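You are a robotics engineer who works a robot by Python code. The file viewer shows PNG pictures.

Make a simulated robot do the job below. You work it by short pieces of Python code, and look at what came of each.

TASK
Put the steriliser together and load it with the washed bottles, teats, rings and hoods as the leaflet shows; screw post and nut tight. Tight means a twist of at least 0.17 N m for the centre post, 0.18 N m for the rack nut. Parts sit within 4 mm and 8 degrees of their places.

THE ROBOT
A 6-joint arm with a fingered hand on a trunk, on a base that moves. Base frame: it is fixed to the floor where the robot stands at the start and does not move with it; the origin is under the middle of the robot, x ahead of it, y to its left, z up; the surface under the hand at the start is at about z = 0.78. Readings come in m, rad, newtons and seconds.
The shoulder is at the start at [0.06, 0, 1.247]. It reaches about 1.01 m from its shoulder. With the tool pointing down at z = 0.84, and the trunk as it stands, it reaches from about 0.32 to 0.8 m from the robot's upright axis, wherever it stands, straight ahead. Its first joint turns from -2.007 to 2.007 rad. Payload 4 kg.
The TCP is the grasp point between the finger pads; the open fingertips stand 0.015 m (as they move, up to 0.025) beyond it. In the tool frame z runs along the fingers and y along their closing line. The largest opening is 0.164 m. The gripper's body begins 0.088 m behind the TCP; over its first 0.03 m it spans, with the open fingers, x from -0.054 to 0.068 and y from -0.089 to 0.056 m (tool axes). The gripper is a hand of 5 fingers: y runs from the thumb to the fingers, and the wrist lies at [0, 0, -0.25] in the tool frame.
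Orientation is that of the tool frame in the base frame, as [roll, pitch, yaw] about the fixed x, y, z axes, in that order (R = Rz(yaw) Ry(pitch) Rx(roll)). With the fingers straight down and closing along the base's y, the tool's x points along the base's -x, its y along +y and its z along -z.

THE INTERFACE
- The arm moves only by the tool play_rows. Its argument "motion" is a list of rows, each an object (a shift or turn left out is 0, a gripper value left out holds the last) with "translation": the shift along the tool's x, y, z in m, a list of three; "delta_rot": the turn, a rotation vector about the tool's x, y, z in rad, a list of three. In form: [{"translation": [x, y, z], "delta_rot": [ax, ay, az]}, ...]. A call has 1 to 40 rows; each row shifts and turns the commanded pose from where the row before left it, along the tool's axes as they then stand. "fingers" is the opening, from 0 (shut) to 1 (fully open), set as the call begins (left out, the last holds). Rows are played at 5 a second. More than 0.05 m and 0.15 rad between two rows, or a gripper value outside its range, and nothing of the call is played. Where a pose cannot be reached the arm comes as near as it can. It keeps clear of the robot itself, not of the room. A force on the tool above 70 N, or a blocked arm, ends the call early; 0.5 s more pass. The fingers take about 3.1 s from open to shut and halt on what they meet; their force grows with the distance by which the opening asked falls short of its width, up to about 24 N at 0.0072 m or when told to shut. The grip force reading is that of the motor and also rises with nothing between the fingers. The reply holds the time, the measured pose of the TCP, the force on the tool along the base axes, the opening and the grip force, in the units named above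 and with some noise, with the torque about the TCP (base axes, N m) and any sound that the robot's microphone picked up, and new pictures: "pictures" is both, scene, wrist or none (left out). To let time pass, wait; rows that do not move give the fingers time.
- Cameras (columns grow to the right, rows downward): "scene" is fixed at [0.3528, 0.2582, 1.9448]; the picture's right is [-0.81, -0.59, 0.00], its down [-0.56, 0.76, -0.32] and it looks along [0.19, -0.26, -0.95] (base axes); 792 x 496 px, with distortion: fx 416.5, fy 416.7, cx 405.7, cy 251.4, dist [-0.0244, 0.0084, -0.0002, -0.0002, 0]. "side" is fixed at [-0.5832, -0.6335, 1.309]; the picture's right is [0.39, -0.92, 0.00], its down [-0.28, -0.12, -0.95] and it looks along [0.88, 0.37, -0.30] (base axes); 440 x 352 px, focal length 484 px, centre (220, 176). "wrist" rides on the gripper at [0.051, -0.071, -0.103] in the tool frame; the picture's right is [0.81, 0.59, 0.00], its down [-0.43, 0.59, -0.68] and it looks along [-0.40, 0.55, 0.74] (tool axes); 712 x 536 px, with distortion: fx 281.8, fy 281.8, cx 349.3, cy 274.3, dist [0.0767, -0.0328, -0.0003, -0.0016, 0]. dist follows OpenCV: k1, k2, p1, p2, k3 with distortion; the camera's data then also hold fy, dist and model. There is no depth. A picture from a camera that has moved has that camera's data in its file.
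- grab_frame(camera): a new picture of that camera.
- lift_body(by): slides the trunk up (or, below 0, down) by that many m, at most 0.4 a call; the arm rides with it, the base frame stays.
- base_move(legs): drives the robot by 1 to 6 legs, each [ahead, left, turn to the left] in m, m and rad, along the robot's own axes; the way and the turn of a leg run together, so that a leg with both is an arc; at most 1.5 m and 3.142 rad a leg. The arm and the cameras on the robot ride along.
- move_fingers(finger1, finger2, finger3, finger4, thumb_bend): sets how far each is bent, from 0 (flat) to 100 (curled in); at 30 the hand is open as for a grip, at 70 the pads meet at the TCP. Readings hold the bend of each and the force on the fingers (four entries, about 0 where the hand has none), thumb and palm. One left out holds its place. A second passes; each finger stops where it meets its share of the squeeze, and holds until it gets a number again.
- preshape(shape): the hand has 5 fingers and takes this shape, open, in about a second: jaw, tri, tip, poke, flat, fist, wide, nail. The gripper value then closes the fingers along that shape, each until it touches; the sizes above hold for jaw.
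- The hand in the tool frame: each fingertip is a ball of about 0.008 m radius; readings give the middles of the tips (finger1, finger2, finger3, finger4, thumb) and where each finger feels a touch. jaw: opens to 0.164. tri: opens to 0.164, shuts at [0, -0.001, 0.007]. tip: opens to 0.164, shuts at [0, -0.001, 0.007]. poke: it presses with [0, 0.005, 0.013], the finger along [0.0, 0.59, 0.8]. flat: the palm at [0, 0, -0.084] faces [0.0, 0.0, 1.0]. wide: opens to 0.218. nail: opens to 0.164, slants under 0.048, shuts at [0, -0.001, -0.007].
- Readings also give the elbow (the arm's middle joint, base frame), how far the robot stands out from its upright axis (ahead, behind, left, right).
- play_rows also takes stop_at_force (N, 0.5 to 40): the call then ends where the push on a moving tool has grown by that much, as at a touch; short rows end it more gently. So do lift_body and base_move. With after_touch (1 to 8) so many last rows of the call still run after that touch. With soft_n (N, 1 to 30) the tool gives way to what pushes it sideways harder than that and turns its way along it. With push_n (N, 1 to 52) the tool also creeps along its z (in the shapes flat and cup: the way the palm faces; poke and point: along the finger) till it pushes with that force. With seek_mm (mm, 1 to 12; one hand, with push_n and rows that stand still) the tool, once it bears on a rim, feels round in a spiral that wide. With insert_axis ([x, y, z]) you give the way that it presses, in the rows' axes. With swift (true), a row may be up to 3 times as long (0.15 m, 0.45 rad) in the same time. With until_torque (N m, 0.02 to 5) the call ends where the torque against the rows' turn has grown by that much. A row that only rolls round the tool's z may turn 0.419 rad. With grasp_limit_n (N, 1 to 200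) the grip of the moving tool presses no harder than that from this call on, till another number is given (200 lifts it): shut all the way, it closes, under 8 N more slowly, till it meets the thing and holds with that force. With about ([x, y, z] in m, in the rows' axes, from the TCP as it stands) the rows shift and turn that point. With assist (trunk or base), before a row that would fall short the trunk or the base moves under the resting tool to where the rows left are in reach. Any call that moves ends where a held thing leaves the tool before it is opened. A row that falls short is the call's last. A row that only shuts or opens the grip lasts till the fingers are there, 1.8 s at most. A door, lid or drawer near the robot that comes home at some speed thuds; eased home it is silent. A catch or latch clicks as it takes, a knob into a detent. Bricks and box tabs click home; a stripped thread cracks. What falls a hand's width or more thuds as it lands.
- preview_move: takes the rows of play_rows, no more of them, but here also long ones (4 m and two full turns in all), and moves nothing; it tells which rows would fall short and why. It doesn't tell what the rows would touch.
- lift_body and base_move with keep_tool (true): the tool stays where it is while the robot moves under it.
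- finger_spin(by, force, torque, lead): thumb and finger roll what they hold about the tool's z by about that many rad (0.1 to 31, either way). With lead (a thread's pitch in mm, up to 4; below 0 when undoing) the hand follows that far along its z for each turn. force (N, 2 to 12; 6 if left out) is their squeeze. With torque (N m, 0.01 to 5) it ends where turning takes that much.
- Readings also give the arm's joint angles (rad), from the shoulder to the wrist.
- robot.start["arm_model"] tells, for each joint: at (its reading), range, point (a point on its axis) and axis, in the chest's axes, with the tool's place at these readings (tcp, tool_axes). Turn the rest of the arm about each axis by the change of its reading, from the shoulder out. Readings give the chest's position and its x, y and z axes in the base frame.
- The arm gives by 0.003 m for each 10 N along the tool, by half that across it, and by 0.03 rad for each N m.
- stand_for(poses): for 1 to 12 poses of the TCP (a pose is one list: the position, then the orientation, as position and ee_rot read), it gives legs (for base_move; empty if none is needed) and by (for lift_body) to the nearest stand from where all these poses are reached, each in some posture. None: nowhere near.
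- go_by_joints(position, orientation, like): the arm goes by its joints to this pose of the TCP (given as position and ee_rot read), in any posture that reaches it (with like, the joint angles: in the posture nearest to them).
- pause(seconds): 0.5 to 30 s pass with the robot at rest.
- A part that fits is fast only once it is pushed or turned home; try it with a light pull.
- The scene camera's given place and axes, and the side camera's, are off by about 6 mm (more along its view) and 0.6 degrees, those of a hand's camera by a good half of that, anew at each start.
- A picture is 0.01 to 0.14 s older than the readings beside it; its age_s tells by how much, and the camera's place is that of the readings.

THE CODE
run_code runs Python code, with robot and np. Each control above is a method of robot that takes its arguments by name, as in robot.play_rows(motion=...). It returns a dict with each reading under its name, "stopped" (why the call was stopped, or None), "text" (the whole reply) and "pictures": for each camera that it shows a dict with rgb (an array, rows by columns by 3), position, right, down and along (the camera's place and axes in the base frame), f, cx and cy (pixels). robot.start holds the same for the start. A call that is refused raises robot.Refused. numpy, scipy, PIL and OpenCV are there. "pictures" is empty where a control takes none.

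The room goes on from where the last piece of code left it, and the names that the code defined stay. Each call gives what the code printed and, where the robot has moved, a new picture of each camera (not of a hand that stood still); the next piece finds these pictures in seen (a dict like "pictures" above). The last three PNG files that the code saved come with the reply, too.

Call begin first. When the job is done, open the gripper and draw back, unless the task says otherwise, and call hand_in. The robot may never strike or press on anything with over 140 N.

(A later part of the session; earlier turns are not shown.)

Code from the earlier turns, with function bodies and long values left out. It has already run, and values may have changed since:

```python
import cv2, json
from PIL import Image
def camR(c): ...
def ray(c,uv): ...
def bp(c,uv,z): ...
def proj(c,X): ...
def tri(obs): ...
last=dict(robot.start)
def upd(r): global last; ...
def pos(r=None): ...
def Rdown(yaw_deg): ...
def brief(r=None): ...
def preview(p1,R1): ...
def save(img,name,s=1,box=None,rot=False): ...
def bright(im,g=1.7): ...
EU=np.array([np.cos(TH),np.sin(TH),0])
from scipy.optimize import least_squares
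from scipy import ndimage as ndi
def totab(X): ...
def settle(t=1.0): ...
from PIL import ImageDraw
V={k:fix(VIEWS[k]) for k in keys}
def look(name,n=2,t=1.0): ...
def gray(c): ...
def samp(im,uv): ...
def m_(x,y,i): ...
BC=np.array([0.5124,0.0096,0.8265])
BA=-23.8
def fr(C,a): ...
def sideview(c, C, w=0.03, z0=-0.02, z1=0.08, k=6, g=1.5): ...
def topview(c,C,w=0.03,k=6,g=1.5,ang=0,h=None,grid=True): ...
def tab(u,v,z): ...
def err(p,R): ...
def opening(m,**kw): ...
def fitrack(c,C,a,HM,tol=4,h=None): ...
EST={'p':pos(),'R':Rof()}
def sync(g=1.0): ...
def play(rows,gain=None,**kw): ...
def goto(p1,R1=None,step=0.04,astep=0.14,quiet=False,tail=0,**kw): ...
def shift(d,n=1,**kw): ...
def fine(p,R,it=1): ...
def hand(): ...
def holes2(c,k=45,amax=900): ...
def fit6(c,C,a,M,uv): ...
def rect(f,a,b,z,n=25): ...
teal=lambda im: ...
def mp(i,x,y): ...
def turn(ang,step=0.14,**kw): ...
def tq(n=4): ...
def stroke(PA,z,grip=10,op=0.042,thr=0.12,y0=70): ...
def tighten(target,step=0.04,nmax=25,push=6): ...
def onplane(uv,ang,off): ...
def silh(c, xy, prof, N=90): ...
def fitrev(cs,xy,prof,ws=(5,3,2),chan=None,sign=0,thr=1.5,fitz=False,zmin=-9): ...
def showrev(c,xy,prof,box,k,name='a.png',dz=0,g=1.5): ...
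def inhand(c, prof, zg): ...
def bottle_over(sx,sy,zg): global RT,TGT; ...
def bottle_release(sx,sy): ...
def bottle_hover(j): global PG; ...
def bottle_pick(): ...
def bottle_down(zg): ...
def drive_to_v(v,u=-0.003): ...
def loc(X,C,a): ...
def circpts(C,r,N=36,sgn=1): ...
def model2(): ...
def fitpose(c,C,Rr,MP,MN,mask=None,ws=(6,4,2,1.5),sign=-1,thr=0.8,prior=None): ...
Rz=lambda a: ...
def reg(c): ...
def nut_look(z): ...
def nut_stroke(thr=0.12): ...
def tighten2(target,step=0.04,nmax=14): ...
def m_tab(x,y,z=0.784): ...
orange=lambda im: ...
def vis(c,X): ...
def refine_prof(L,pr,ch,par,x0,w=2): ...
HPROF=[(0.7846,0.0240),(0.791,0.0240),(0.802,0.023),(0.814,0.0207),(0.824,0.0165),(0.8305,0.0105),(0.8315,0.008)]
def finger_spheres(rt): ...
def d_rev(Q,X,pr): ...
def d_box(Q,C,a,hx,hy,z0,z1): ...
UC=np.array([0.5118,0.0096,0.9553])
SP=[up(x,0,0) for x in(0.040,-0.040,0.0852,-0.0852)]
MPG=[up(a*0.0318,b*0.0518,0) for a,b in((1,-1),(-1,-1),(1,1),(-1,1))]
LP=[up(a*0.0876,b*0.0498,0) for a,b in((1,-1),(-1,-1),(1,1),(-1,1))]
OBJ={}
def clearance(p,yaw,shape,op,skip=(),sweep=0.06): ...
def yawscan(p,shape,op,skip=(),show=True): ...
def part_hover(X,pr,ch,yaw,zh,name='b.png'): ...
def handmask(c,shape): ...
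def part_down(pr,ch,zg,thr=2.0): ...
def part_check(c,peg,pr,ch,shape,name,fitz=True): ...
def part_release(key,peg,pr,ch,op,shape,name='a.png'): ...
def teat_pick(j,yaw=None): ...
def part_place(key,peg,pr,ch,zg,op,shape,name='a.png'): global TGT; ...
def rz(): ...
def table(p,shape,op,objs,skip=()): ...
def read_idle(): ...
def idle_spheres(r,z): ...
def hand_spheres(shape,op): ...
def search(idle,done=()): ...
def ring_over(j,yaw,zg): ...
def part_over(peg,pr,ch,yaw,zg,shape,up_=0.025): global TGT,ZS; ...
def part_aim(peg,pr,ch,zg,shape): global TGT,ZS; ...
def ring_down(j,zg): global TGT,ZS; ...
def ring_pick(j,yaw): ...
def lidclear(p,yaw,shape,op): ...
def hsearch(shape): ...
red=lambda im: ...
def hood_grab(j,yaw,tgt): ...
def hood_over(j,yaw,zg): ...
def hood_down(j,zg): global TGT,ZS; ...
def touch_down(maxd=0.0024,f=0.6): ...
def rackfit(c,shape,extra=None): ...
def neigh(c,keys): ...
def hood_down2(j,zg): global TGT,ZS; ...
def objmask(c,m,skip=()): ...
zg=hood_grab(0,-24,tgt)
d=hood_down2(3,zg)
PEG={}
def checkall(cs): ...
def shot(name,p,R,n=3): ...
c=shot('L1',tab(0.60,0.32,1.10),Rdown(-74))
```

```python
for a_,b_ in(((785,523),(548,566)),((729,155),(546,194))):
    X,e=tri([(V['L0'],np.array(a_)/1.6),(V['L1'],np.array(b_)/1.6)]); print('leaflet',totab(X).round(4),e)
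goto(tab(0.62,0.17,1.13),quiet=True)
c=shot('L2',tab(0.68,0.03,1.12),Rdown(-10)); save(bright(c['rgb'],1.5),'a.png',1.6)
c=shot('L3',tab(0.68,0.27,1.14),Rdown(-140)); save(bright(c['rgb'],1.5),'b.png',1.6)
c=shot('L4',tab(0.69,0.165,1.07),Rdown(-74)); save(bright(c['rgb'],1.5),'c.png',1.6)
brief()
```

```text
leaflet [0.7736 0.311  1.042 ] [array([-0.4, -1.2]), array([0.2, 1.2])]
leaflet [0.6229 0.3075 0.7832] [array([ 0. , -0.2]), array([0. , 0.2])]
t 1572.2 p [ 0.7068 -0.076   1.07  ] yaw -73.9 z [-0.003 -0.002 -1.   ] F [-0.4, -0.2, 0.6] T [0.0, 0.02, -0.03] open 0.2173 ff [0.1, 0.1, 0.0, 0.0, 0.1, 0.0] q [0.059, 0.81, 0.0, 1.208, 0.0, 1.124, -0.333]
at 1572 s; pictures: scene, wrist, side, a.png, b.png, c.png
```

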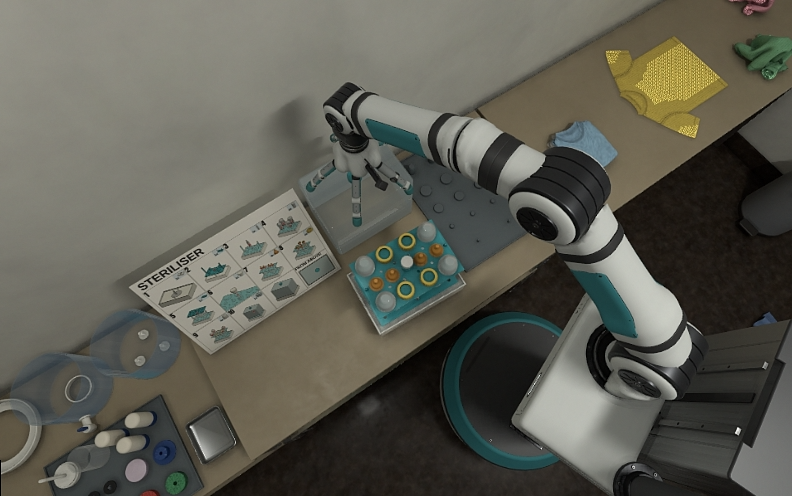

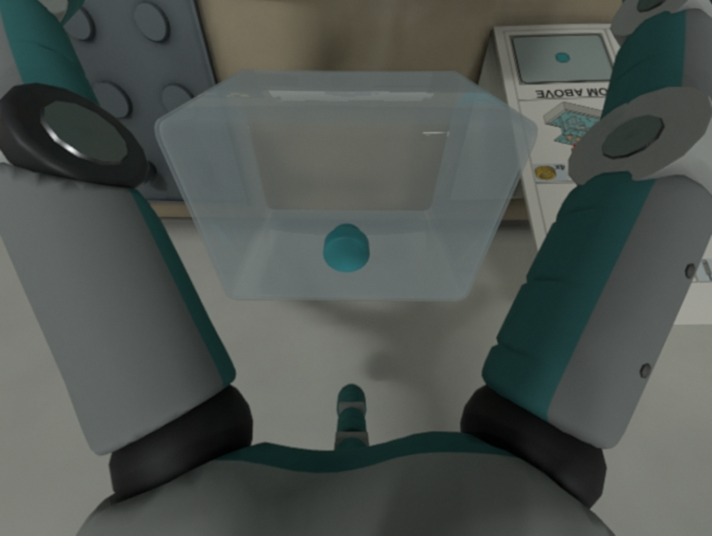

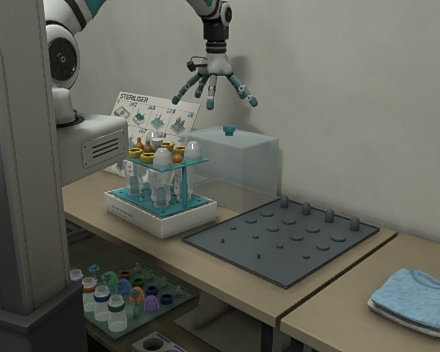

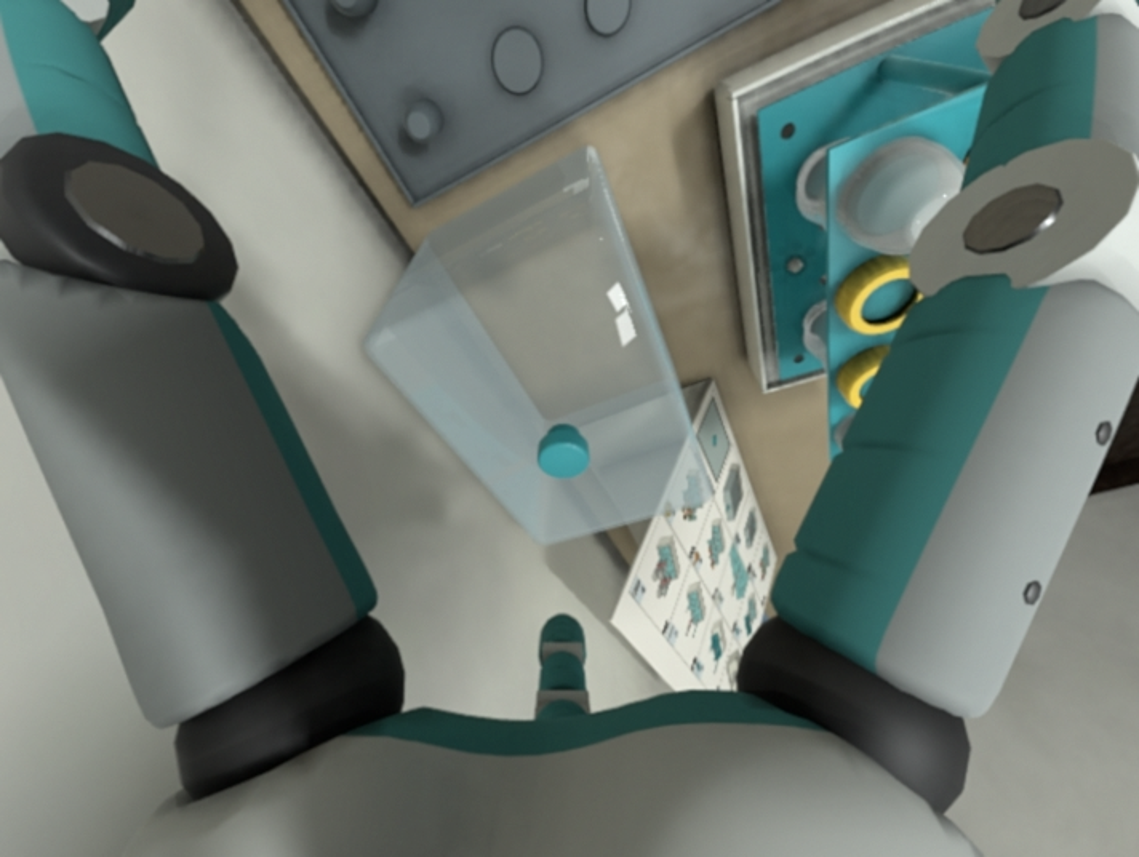

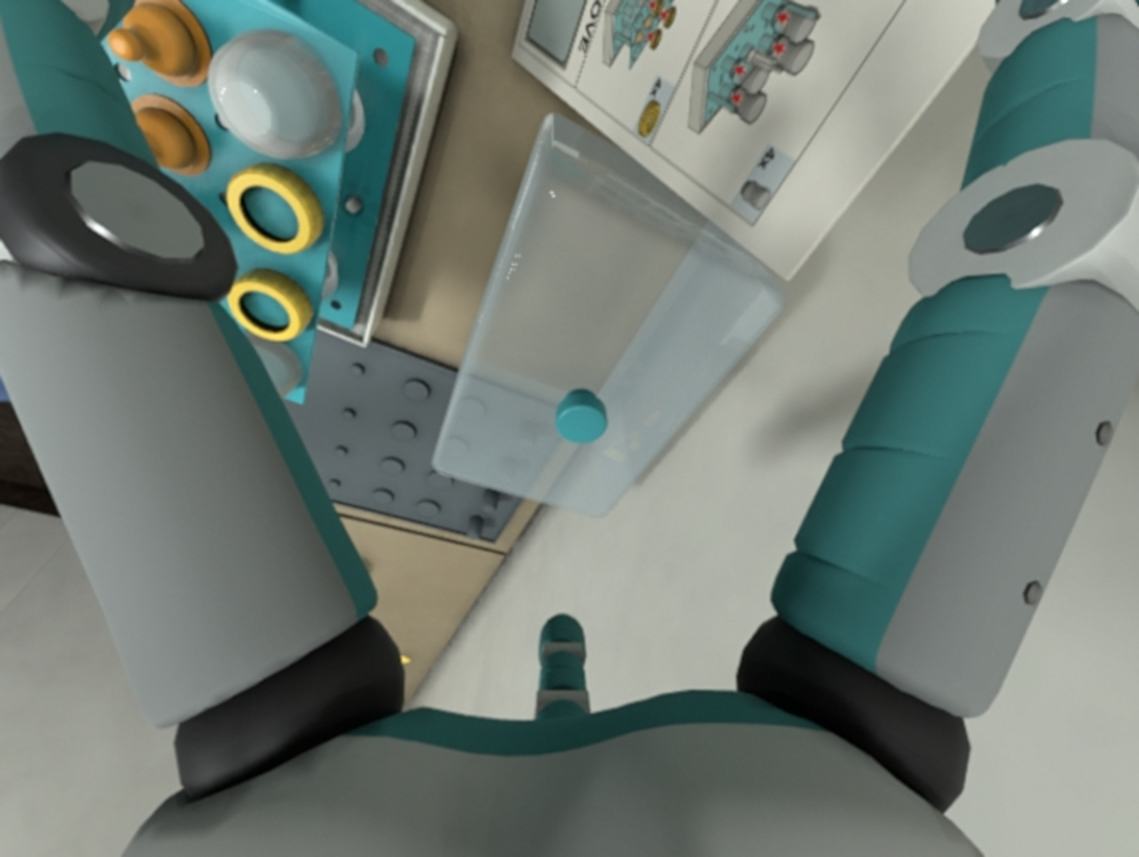

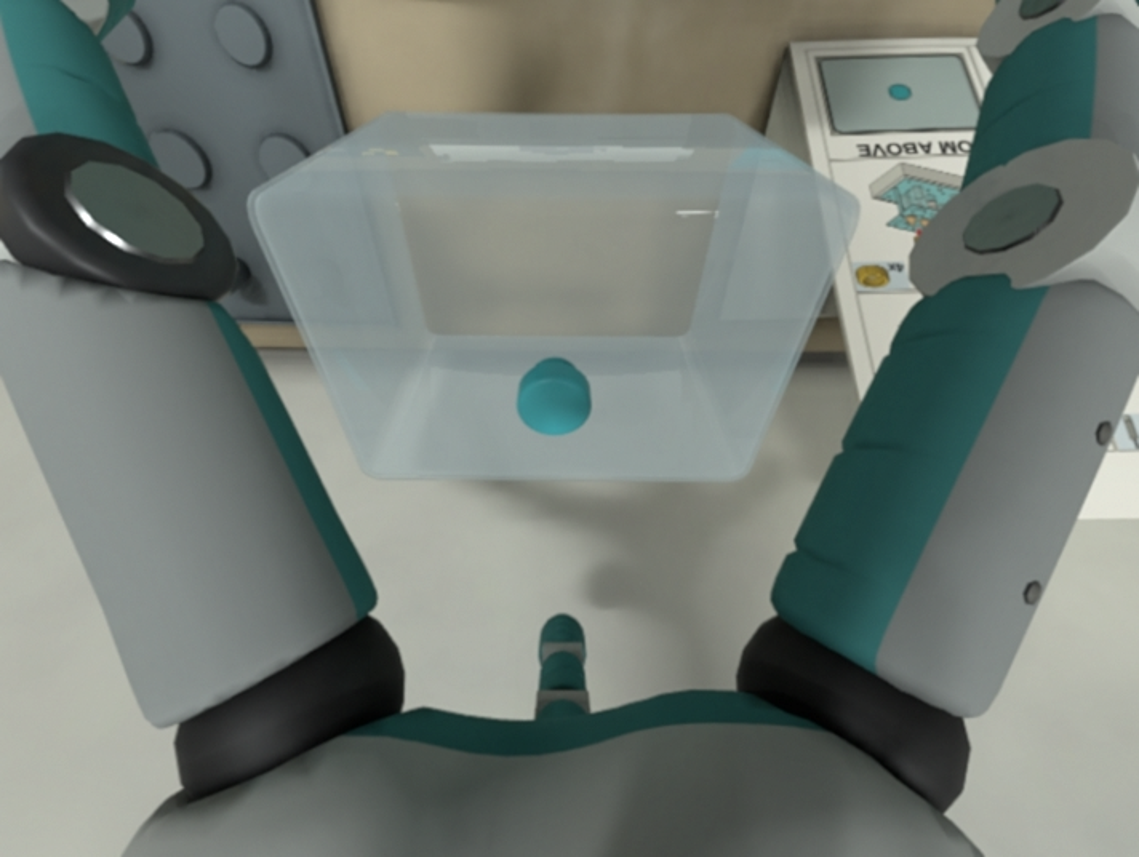

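```python
from scipy.spatial import ConvexHull
blue=lambda im: im[...,2]-im[...,0]
def lidpts(hx,hy,H,rc,rt,tp=0.0):
    P_=[]
    for sx,sy,a0 in((1,1,0),(-1,1,90),(-1,-1,180),(1,-1,270)):
        for a in np.radians(a0+np.linspace(0,90,7)):
            d=np.array([np.cos(a),np.sin(a)]); c0=np.array([sx*(hx-rc),sy*(hy-rc)])
            P_.append(np.r_[c0+d*rc,0])
            for b in np.radians([0,30,60,90]): P_.append(np.r_[c0+d*(rc-tp-rt+rt*np.cos(b)),H-rt+rt*np.sin(b)])
    return np.array(P_)
def undist(c,uv):
    v=ray(c,uv)@camR(c); return v[:,:2]/v[:,2:]
def normp(c,X):
    v=(X-c['position'])@camR(c); return v[:,:2]/v[:,2:]
def hullpts(c,X,step=0.012):
    q=normp(c,X); h=ConvexHull(q).vertices; out=[];nn=[]
    for i in range(len(h)):
        a,b=q[h[i]],q[h[(i+1)%len(h)]]; L=np.linalg.norm(b-a); t=(b-a)/L
        for s in (np.arange(max(1,int(L/step)))+0.5)/max(1,int(L/step)):
            if L>step*0.3: out.append(a+(b-a)*s); nn.append([t[1],-t[0]])
    out=np.array(out);nn=np.array(nn); W=lambda q:c['position']+np.c_[q,np.ones(len(q))]@camR(c).T*0.2
    uv=proj(c,W(out)); tt=proj(c,W(out+np.c_[-nn[:,1],nn[:,0]]*1e-3))-uv; tt/=np.linalg.norm(tt,axis=1,keepdims=True)
    n=np.c_[tt[:,1],-tt[:,0]]; n*=np.sign(((proj(c,W(out+nn*1e-3))-uv)*n).sum(1))[:,None]
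    return uv,n
def hulldist(c,X,q):
    E=ConvexHull(normp(c,X)).equations; return (q@E[:,:2].T+E[:,2]).max(1)*282
def findedge(c,uv,n,w,chan,sign,thr):
    im=chan(c['rgbf']); s=np.arange(-w-1,w+1.01,0.25); pr=samp(im,uv[:,None]+s[None,:,None]*n[:,None])
    g=ndi.gaussian_filter1d(pr,3,axis=1,order=1)*4; g=abs(g) if sign==0 else g*sign
    j=np.argmax(g[:,4:-4],1)+4; ok=(g[np.arange(len(j)),j]>thr)&(j>4)&(j<len(s)-5)&(uv[:,0]>4)&(uv[:,0]<707)&(uv[:,1]>4)&(uv[:,1]<400)
    return uv+n*s[j][:,None],ok
WM=np.zeros((536,712),np.uint8)
cv2.fillPoly(WM,[np.array([(0,0),(95,0),(110,100),(155,150),(155,185),(245,380),(260,420),(260,536),(0,536)],np.int32),np.array([(712,0),(600,0),(595,110),(562,160),(560,195),(475,370),(455,420),(455,536),(712,536)],np.int32)],1)
def lidX(x): return np.r_[x[:2],0.78]+lidpts(*x[3:9])@Rz(np.degrees(x[2])).T
x=np.r_[0.755,-0.095,np.radians(-20),0.086,0.126,0.20,0.01,0.004,0.0]
cs=[V['L%d'%i] for i in range(5)]
for w in(8,5,3,2,2):
    E=[]
    for c in cs:
        uv,n=hullpts(c,lidX(x)); e,ok=findedge(c,uv,n,w,blue,-1,0.8); ok&=samp(WM.astype(float),e)<0.1; E.append(undist(c,e[ok]))
    s=least_squares(lambda y:np.concatenate([hulldist(c,lidX(y),q) for c,q in zip(cs,E)]),x,loss='cauchy',f_scale=0.5 if w<4 else 1.5,x_scale=0.001); x=s.x
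    print(x.round(4),np.degrees(x[2]).round(2),np.median(abs(s.fun)).round(2),len(s.fun))
LX=x.copy()
ims=[]
for c in (cs[0],cs[2],cs[3],cs[4]):
    im=Image.fromarray(bright(c['rgb'],1.5)[40:360,130:570]).resize((660,480),Image.BICUBIC); d=ImageDraw.Draw(im)
    for u in hullpts(c,lidX(x),0.02)[0]: q=(u+0.5-[130,40])*1.5; d.rectangle([q[0]-.7,q[1]-.7,q[0]+.7,q[1]+.7],fill='red')
    ims.append(np.array(im))
Image.fromarray(np.vstack([np.hstack(ims[:2]),np.hstack(ims[2:])])).save('a.png')
print(totab(np.r_[x[:2],0]))
```

```text
[ 0.7551 -0.0993 -0.3506  0.0872  0.1283  0.1896  0.0121  0.0044  0.0004] -20.09 0.47 995
[ 0.7551 -0.0993 -0.3508  0.0872  0.1284  0.1902  0.0124  0.0056  0.0002] -20.1 0.47 1006
[ 0.7551 -0.0993 -0.3518  0.0872  0.1284  0.1911  0.0124  0.0073  0.0001] -20.16 0.42 992
[ 0.7551 -0.0993 -0.3518  0.0872  0.1284  0.191   0.0125  0.0073  0.    ] -20.16 0.47 987
[ 0.7551 -0.0993 -0.3519  0.0872  0.1284  0.1909  0.0125  0.0071  0.    ] -20.16 0.47 986
[0.7446 0.1597 0.    ]
at 1572 s; pictures: a.png
```

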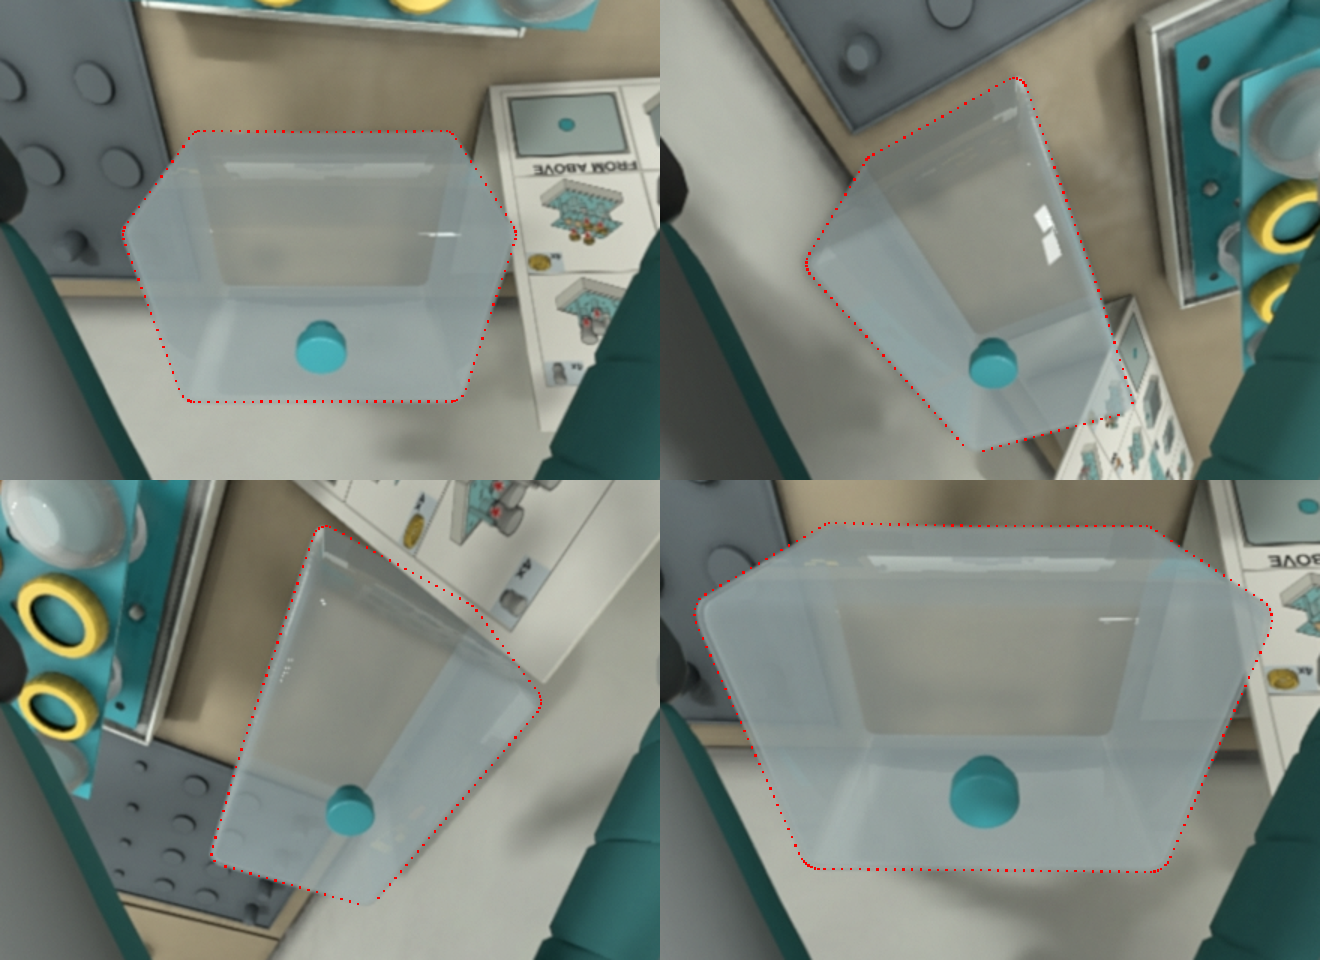

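```python
K=np.r_[LX[:2],0.971]
ims=[sideview(V[k],K,w=0.03,z0=-0.012,z1=0.045,k=7,g=1.6) for k in('L0','L2','L3','L4')]
Image.fromarray(np.vstack([np.hstack(ims[:2]),np.hstack(ims[2:])])).save('a.png')
teal=lambda im: im[...,1]-im[...,0]
def knobX(x):
    t=np.linspace(0,2*np.pi,48,endpoint=False); D=np.c_[np.cos(t),np.sin(t),0*t]
    return np.concatenate([np.r_[x[:2],z]+D*r for z,r in((x[3],x[2]-0.0015),(x[3]-0.0015,x[2]),(x[4],x[2]))])
x=np.r_[LX[:2],0.017,0.997,0.986]
cs=[V['L%d'%i] for i in (0,2,3,4)]
for w in(5,3,2):
    E=[]
    for c in cs:
        uv,n=hullpts(c,knobX(x),0.004); e,ok=findedge(c,uv,n,w,teal,-1,1.5); E.append(undist(c,e[ok]))
    s=least_squares(lambda y:np.concatenate([hulldist(c,knobX(y),q) for c,q in zip(cs,E)]),x,loss='cauchy',f_scale=0.3,x_scale=0.001); x=s.x
    print(x.round(4),np.median(abs(s.fun)).round(2),len(s.fun))
KX=x.copy()
sc=seen['side']['rgb']; save(bright(sc,1.5),'b.png',10,(205,112,255,150))
ims=[]
for c in cs:
    u=proj(c,np.r_[x[:2],0.985]).astype(int); im=Image.fromarray(bright(c['rgb'],1.6)[u[1]-35:u[1]+35,u[0]-35:u[0]+35]).resize((420,420),Image.BICUBIC); d=ImageDraw.Draw(im)
    for p_ in hullpts(c,knobX(x),0.008)[0]: q=(p_+0.5-(u-35))*6; d.rectangle([q[0]-.7,q[1]-.7,q[0]+.7,q[1]+.7],fill='red')
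    ims.append(np.array(im))
Image.fromarray(np.vstack([np.hstack(ims[:2]),np.hstack(ims[2:])])).save('c.png')
```

```text
[ 0.7545 -0.0989  0.0178  0.9998  0.9835] 0.35 269
[ 0.7545 -0.0989  0.0179  0.9997  0.984 ] 0.28 303
[ 0.7545 -0.0989  0.0178  0.9998  0.9816] 0.3 300
at 1572 s; pictures: a.png, b.png, c.png
```

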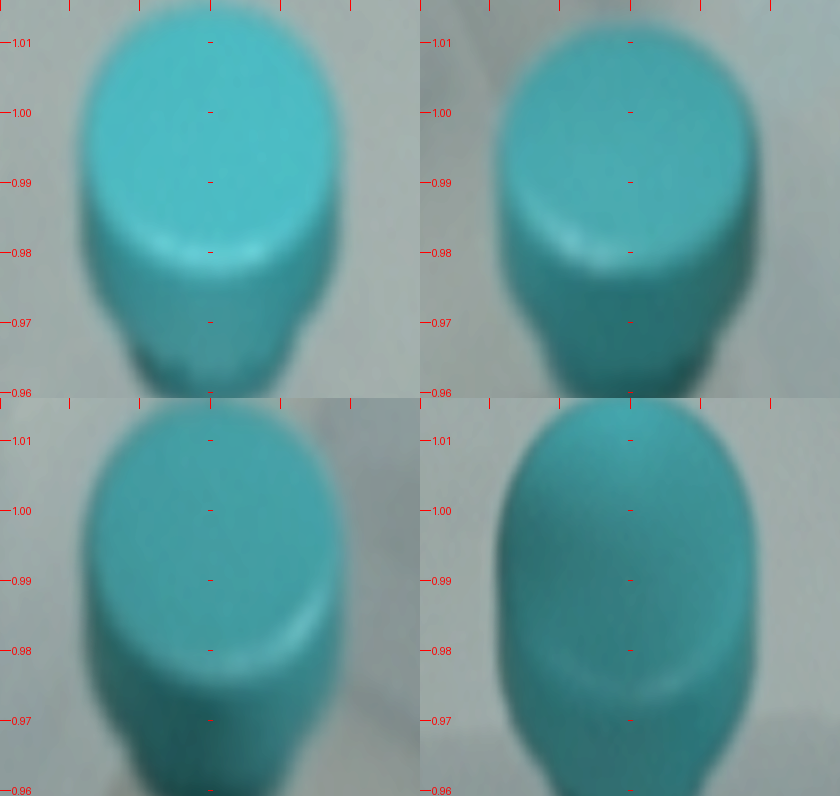

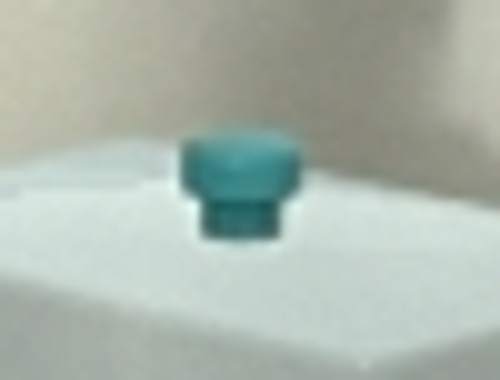

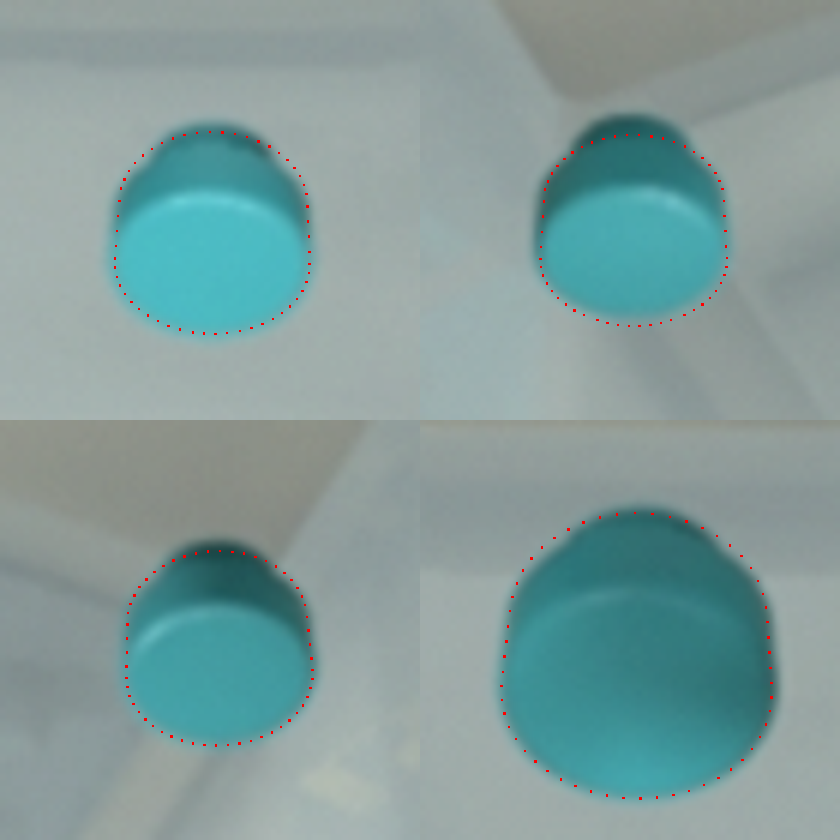

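```python
goto(tab(0.58,0.17,1.08),Rdown(-74),quiet=True)
upd(robot.lift_body(by=0.1)); settle(1); sync(1); brief(); print(last['trunk travel left (down, up)'])
Bf=fr(np.r_[BC[:2],0],BA)
print(totab(bp(seen['scene'],(520,420),1.1)),totab(bp(seen['scene'],(595,290),1.1)))
ims=[]
for nm,(a_,b_),hd in(('R0',(0.06,0.09),-150),('R1',(-0.04,0.09),-85),('R2',(-0.02,0.0),-24),('R3',(-0.04,-0.09),35),('R4',(0.06,-0.09),100)):
    c=shot(nm,Bf(a_,b_,1.06),Rdown(hd-54)); ims.append(bright(c['rgb'],1.4)[:300,100:620])
ims.append(ims[0]*0)
Image.fromarray(np.vstack([np.hstack(ims[:2]),np.hstack(ims[2:4]),np.hstack(ims[4:])])).save('a.png'); brief()
```

```text
t 1575.9 p [ 0.6036 -0.0342  1.1803] yaw -74.2 z [-0.002 -0.001 -1.   ] F [-0.1, -0.8, 0.4] T [-0.01, 0.01, 0.0] open 0.2173 ff [0.1, 0.1, 0.0, 0.0, 0.1, 0.0] q [-0.005, 0.52, 0.0, 1.672, 0.0, 0.949, -0.269]  
[-0.875, 0.115]
[0.0846 0.2096 1.1   ] [ 0.192  -0.0802  1.1   ]
t 1593.1 p [ 0.5304 -0.0973  1.0608] yaw 46.0 z [ 0.    -0.003 -1.   ] F [-0.2, -0.5, 0.5] T [0.01, 0.03, 0.03] open 0.2173 ff [0.0, 0.0, 0.0, 0.0, 0.0, 0.0] q [0.12, 0.585, 0.0, 1.943, -0.005, 0.613, -2.489]
at 1593 s; pictures: scene, wrist, side, a.png
```

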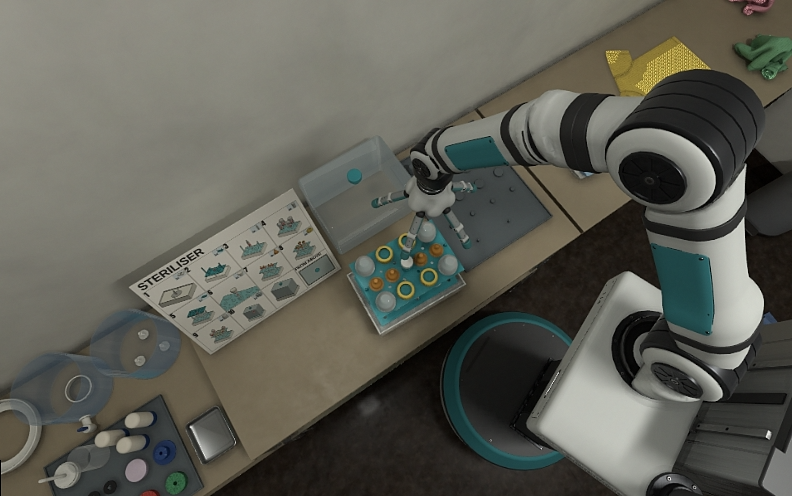

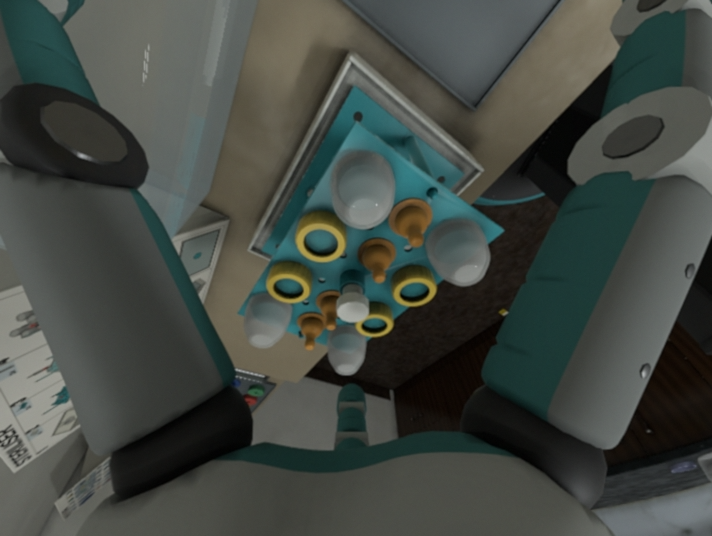

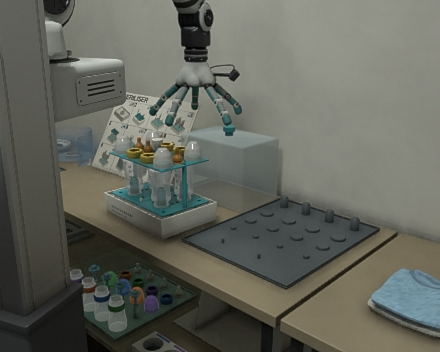

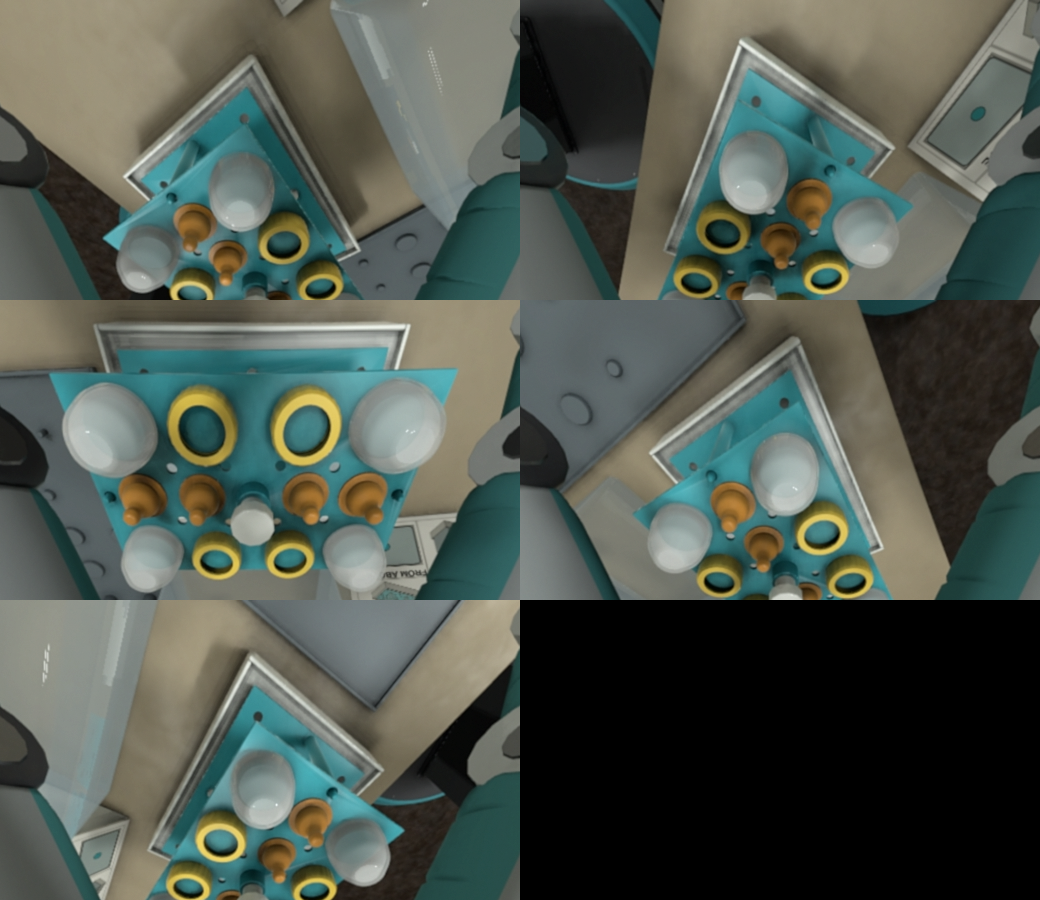

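```python
def rimpts(hx,hy,n=40):
    P_=[];N_=[]
    for s in(1,-1):
        for t in np.linspace(-0.92,0.92,n): P_.append([s*hx,t*hy,0]);N_.append([s,0,0])
        for t in np.linspace(-0.88,0.88,int(n*0.7)): P_.append([t*hx,s*hy,0]);N_.append([0,s,0])
    return np.array(P_),np.array(N_,float)
def hidden(c,X,m=0.006):
    t=(UC[2]-c['position'][2])/(X[:,2]-c['position'][2]); Y=c['position']+(X-c['position'])*t[:,None]; A=(Y-UC)@Rz(BA)
    return (abs(A[:,0])<0.078+m)&(abs(A[:,1])<0.12+m)
def ridge(c,X,Nn,w):
    s=np.arange(-w,w+1e-6,0.0002); im=c['rgbf'][...,2]
    uv=proj(c,(X[:,None]+s[None,:,None]*Nn[:,None]).reshape(-1,3)).reshape(len(X),len(s),2); pr=ndi.gaussian_filter1d(samp(im,uv),2,axis=1)
    j=pr.argmax(1); u0=uv[:,len(s)//2]; ok=(j>1)&(j<len(s)-2)&~hidden(c,X)&(u0[:,1]>5)&(u0[:,1]<330)&(u0[:,0]>160)&(u0[:,0]<560)
    return uv[np.arange(len(X)),j],ok
cs=[V['R%d'%i] for i in range(5)]
x=np.r_[BC[:2],0.835,np.radians(BA),0.0918,0.1323]
def rimX(x): P_,N_=rimpts(x[4],x[5]); M=Rz(np.degrees(x[3])); return x[:3]+P_@M.T,N_@M.T
for w in(0.004,0.003,0.002):
    X,Nn=rimX(x); E=[ridge(c,X,Nn,w) for c in cs]
    def f(y):
        X,Nn=rimX(y); out=[]
        for c,(e,ok) in zip(cs,E):
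            Y=bp(c,e[ok],y[2]); out.append(((Y-X[ok])*Nn[ok]).sum(1)*1000)
        return out
    s=least_squares(lambda y:np.concatenate(f(y)),x,loss='cauchy',f_scale=0.5,x_scale=0.001); x=s.x
    print(x.round(4),np.degrees(x[3]).round(2),np.median(abs(s.fun)).round(2),len(s.fun))
RX=x.copy()
X,Nn=rimX(x); P_,N_=rimpts(x[4],x[5])
import matplotlib
```

```text
[ 0.5114  0.0096  0.8375 -0.4186  0.0911  0.1327] -23.98 0.22 334
[ 0.5114  0.0096  0.838  -0.4187  0.0911  0.1328] -23.99 0.21 334
[ 0.5114  0.0096  0.8382 -0.4187  0.0911  0.1328] -23.99 0.2 330
Traceback (most recent call last):
  File "code135", line 29, in <module>
    import matplotlib
ModuleNotFoundError: No module named 'matplotlib'
at 1593 s; pictures: none, as the robot has not moved
```

```python
X,Nn=rimX(RX); P_,N_=rimpts(RX[4],RX[5]); s=np.arange(-0.014,0.0061,0.001)
print('mm',(s*1000).round().astype(int))
for i,c in enumerate(cs):
    e,ok=ridge(c,X,Nn,0.002)
    for d in([1,0,0],[-1,0,0],[0,1,0],[0,-1,0]):
        k=ok&((N_@d)>0.5)
        if k.sum()>8:
            uv=proj(c,(X[k][:,None]+s[None,:,None]*Nn[k][:,None]).reshape(-1,3)).reshape(k.sum(),len(s),2)
            Y=bp(c,e[k],RX[2]); off=((Y-X[k])*Nn[k]).sum(1).mean()*1000
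            vd=((X[k]-c['position'])*Nn[k]).sum(1).mean()/(c['position'][2]-RX[2])
            print(i,d,'off %.1f slope %.2f'%(off,vd),samp(c['rgbf'][...,2],uv).mean(0).round().astype(int))
Rf=fr(RX[:3],np.degrees(RX[3]))
ims=[topview(V[k],Rf(a*0.08,b*0.12,0),w=0.025,k=9,ang=np.degrees(RX[3])) for k,a,b in(('R0',1,1),('R4',1,-1),('R1',-1,1),('R3',-1,-1))]
Image.fromarray(np.vstack([np.hstack(ims[:2]),np.hstack(ims[2:])])).save('a.png')
```

```text
mm [-14 -13 -12 -11 -10  -9  -8  -7  -6  -5  -4  -3  -2  -1   0   1   2   3   4   5   6]
0 [1, 0, 0] off -0.1 slope -0.06 [49 47 50 56 61 63 62 56 49 46 49 60 77 87 87 82 75 64 46 34 31]
0 [0, 1, 0] off -0.1 slope -0.09 [ 96  92  89  85  83  86  93  97  95  88  83  83  99 126 135 123 102  91  87  77  59]
1 [-1, 0, 0] off -0.1 slope 0.03 [ 88  90  90  88  85  83  80  76  70  66  64  70  88 107 114 103  75  55  50  50  51]
1 [0, 1, 0] off 0.1 slope -0.11 [ 96  87  79  77  76  79  86  91  90  83  79  79  94 118 129 121 102  89  86  81  67]
2 [-1, 0, 0] off -0.3 slope -0.05 [ 88  89  92  95  96  97  97  93  94  90  78  72  95 124 130 113  88  72  53  50  53]
3 [-1, 0, 0] off 0.6 slope 0.02 [ 97 104 110 112 113 115 116 114 109 103  97  90  90 104 124 126 106  78  64  62  62]
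3 [0, -1, 0] off 0.1 slope -0.11 [ 88  84  80  81  84  88  90  90  85  75  67  66  86 118 131 125 108  96  91  85  68]
4 [1, 0, 0] off 0.1 slope -0.06 [ 67  59  54  56  61  67  71  68  61  57  55  60  80 104 114 106  91  79  66  50  41]
4 [0, -1, 0] off -0.2 slope -0.09 [ 90  89  88  90  93  97  99  99  92  82  78  83 107 131 137 124 105  96  90  74  56]
at 1593 s; pictures: a.png
```

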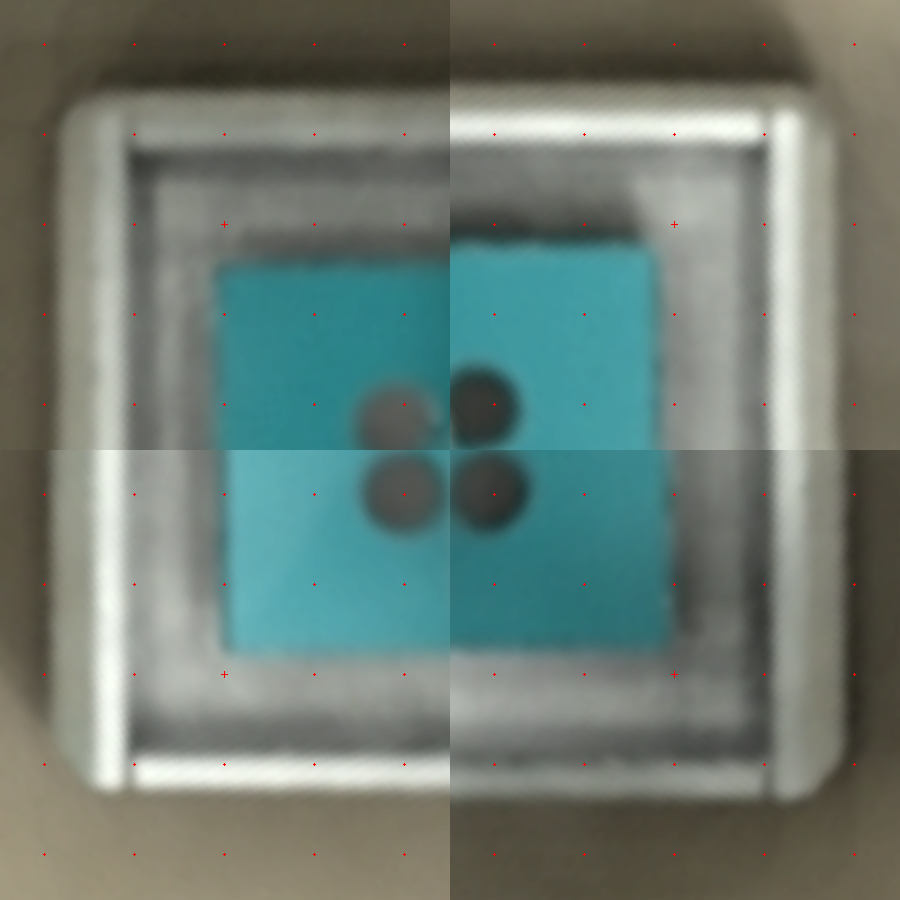

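```python
goto(tab(0.58,0.15,1.09),Rdown(-39.4),quiet=True)
upd(robot.preshape(shape='jaw')); opening(0.054,grasp_limit_n=200); settle(1); hand()
KC=0.5*(KX[:2]+LX[:2]); RG=Rdown(-39.4)
goto(np.r_[KC,1.07],RG,quiet=True); goto(np.r_[KC,1.035],step=0.01,stop_at_force=2,quiet=True); print(fine(np.r_[KC,1.035],RG))
c=look('K0',3,0)
KPROF=[(0.971,0.012),(0.9859,0.012),(0.986,0.0178),(0.9983,0.0178),(0.9998,0.0163)]
x,e,n=fitrev([c],KC,KPROF,chan=teal,sign=-1); print('knob',x,e,n,'vs tool',((x-pos())[:2]*1000).round(1))
showrev(c,x,KPROF,(270,130,430,290),5,'a.png'); brief()
```

```text
open 0.0537 grip 0.0 ff [0.0, 0.1, 0.0, 0.1, 0.0, 0.0] r [35.  34.9 34.9 34.2 34.6] z [5.8 6.2 6.8 7.  6.1] F [0.06, -0.4, -0.03] T [0.0, -0.04, -0.02]
(array([-1.7,  1.1,  0.1]), array([ 0.11, -0.01, -0.12]))
knob [ 0.7557 -0.1005  0.    ] 0.29 78 vs tool [-0.8 -0.3]
t 1605.3 p [ 0.7565 -0.1002  1.0349] yaw -39.3 z [-0.    -0.002 -1.   ] F [0.4, -0.4, -0.8] T [0.0, -0.02, -0.01] open 0.0537 ff [0.1, 0.0, 0.0, 0.1, 0.1, 0.0] q [0.087, 1.176, 0.0, 0.895, -0.002, 1.068, -0.97]
at 1605 s; pictures: scene, wrist, side, a.png
```

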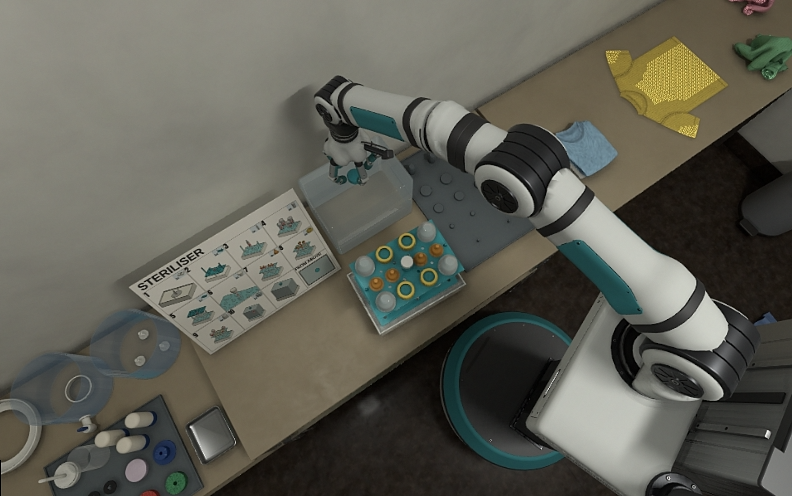

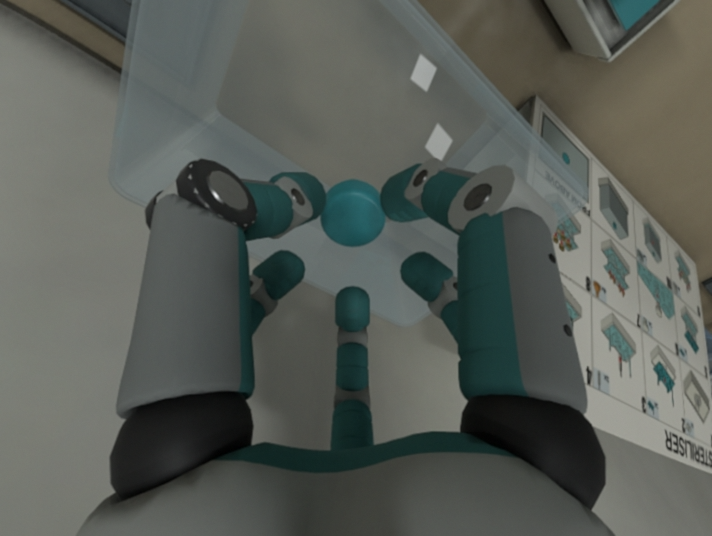

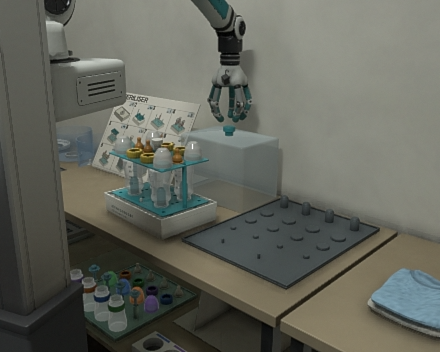

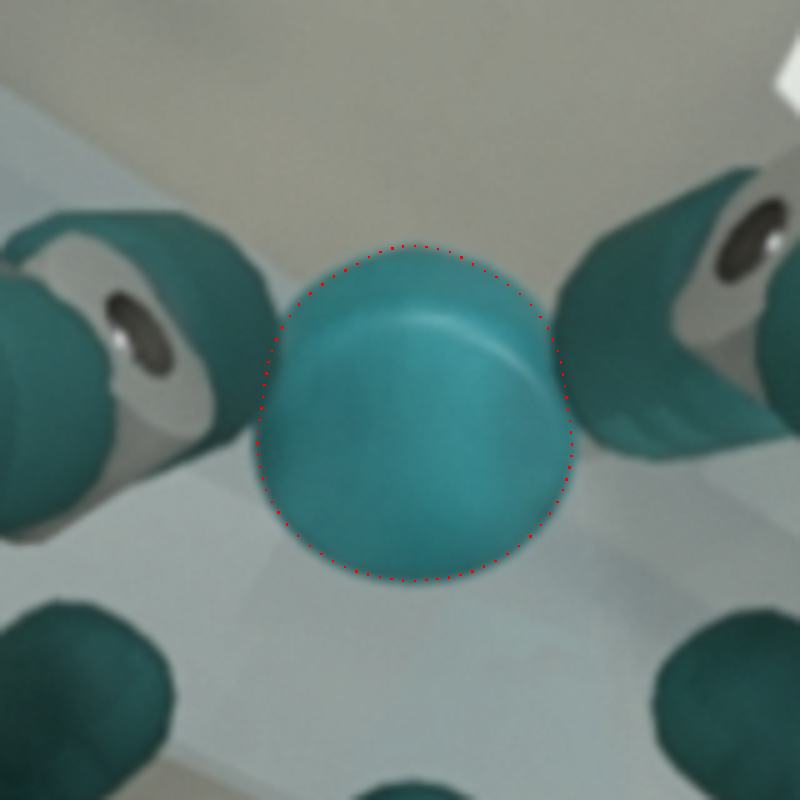

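```python
preview(np.r_[KC-0.015*EU[:2],1.245],RG); preview(np.r_[RX[:2],1.245],Rdown(-43.2))
t0=EST['p'][:2]+0.8*(x-pos())[:2]
goto(np.r_[t0,0.994],step=0.005,stop_at_force=1.8,quiet=True); assert not last['stopped']
c=look('K1',3,0.8); x1,e,n=fitrev([c],x,KPROF,chan=teal,sign=-1,zmin=0.995); print('knob',x1,e,n,'vs tool',((x1-pos())[:2]*1000).round(1))
goto(np.r_[t0,0.982],step=0.001,stop_at_force=1.5); settle(0.6); hand(); print(pos(),last['touch'])
```

```text
every row is in reach
fingertips at the last pose, as now bent (base frame): [[0.707, -0.081, 1.239], [0.742, -0.059, 1.239], [0.773, -0.085, 1.238], [0.758, -0.123, 1.238], [0.717, -0.121, 1.239]]
every row is in reach
fingertips at the last pose, as now bent (base frame): [[0.48, 0.026, 1.24], [0.516, 0.045, 1.24], [0.545, 0.018, 1.239], [0.527, -0.019, 1.239], [0.487, -0.014, 1.24]]
knob [ 0.7543 -0.1002  0.    ] 0.22 40 vs tool [-1.   0.2]
t 1611.0 p [ 0.7537 -0.1002  0.9876] yaw -39.7 z [-0.002 -0.002 -1.   ] F [0.4, -0.5, 1.3] T [-0.04, 0.0, -0.02] open 0.0538 ff [0.0, 0.0, 0.4, 0.0, 0.0, 0.0] q [0.087, 1.264, 0.0, 0.852, -0.002, 1.025, -0.962] STOP: stopped in row 8: the force on the tool changed by as much as was asked; the commanded pose now lies on the row's line, as far along as the tool got
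open 0.054 grip 0.1 ff [0.0, 0.1, 0.4, 0.1, 0.1, 0.0] r [35.  34.9 34.6 34.2 34.6] z [5.8 6.2 7.  7.  6.1] F [-0.33, -0.12, 0.41] T [-0.03, -0.04, -0.02]
[ 0.7537 -0.1002  0.9875] [None, None, [-0.0173, 0.0293, 0.0165], None, None]
at 1612 s; pictures: scene, wrist, side
```

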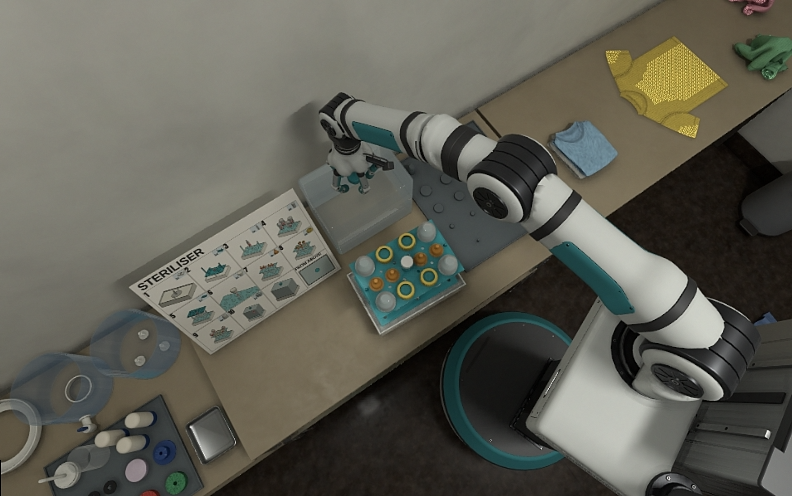

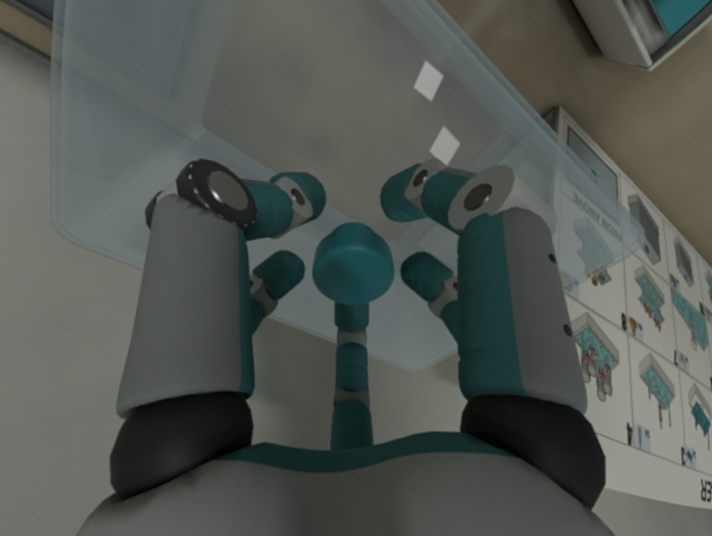

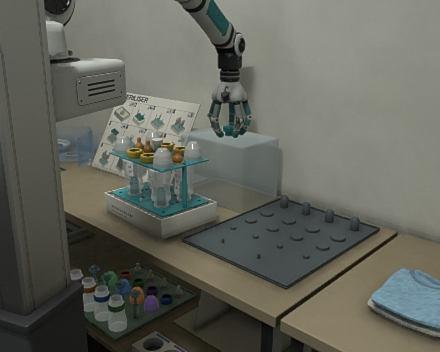

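```python
goto(np.r_[EST['p'][:2],0.9885],RG,quiet=True); c=look('K2',4,1.0); hand(); print(pos())
x1,e,n=fitrev([c],x,KPROF,chan=teal,sign=-1,zmin=0.995); print('knob',x1,e,n,'vs tool',((x1-pos())[:2]*1000).round(1))
Z0=pos()[2]
opening(0.012,grasp_limit_n=6); settle(2.5); hand(); print(pos(),last['touch'])
c=look('K3',4,0.5)
save(np.hstack([bright(V['K2']['rgb'],1.6),bright(V['K3']['rgb'],1.6)]),'a.png')
```

```text
open 0.0539 grip 0.1 ff [0.1, 0.0, 0.0, 0.1, 0.1, 0.1] r [35.  34.9 35.8 34.2 34.6] z [5.8 6.2 6.9 7.  6.1] F [0.01, -0.06, 0.21] T [0.02, -0.01, -0.04]
[ 0.7554 -0.0988  0.989 ]
knob [ 0.7538 -0.099   0.    ] 0.19 39 vs tool [-1.6 -0.2]
open 0.0316 grip 6.4 ff [6.9, 5.8, 6.5, 6.0, 7.3, 0.0] r [22.1 22.7 21.2 20.8 22. ] z [5.4 5.8 5.5 6.2 6. ] F [0.06, -0.21, 0.0] T [-0.06, 0.07, 0.03]
[ 0.7553 -0.0999  0.9885] [[0.0196, -0.0044, 0.0052], [0.0119, 0.0157, 0.0037], [-0.0107, 0.0162, 0.0063], [-0.0181, -0.0053, 0.0047], [0.0006, -0.0202, 0.0059]]
at 1618 s; pictures: scene, wrist, side, a.png
```

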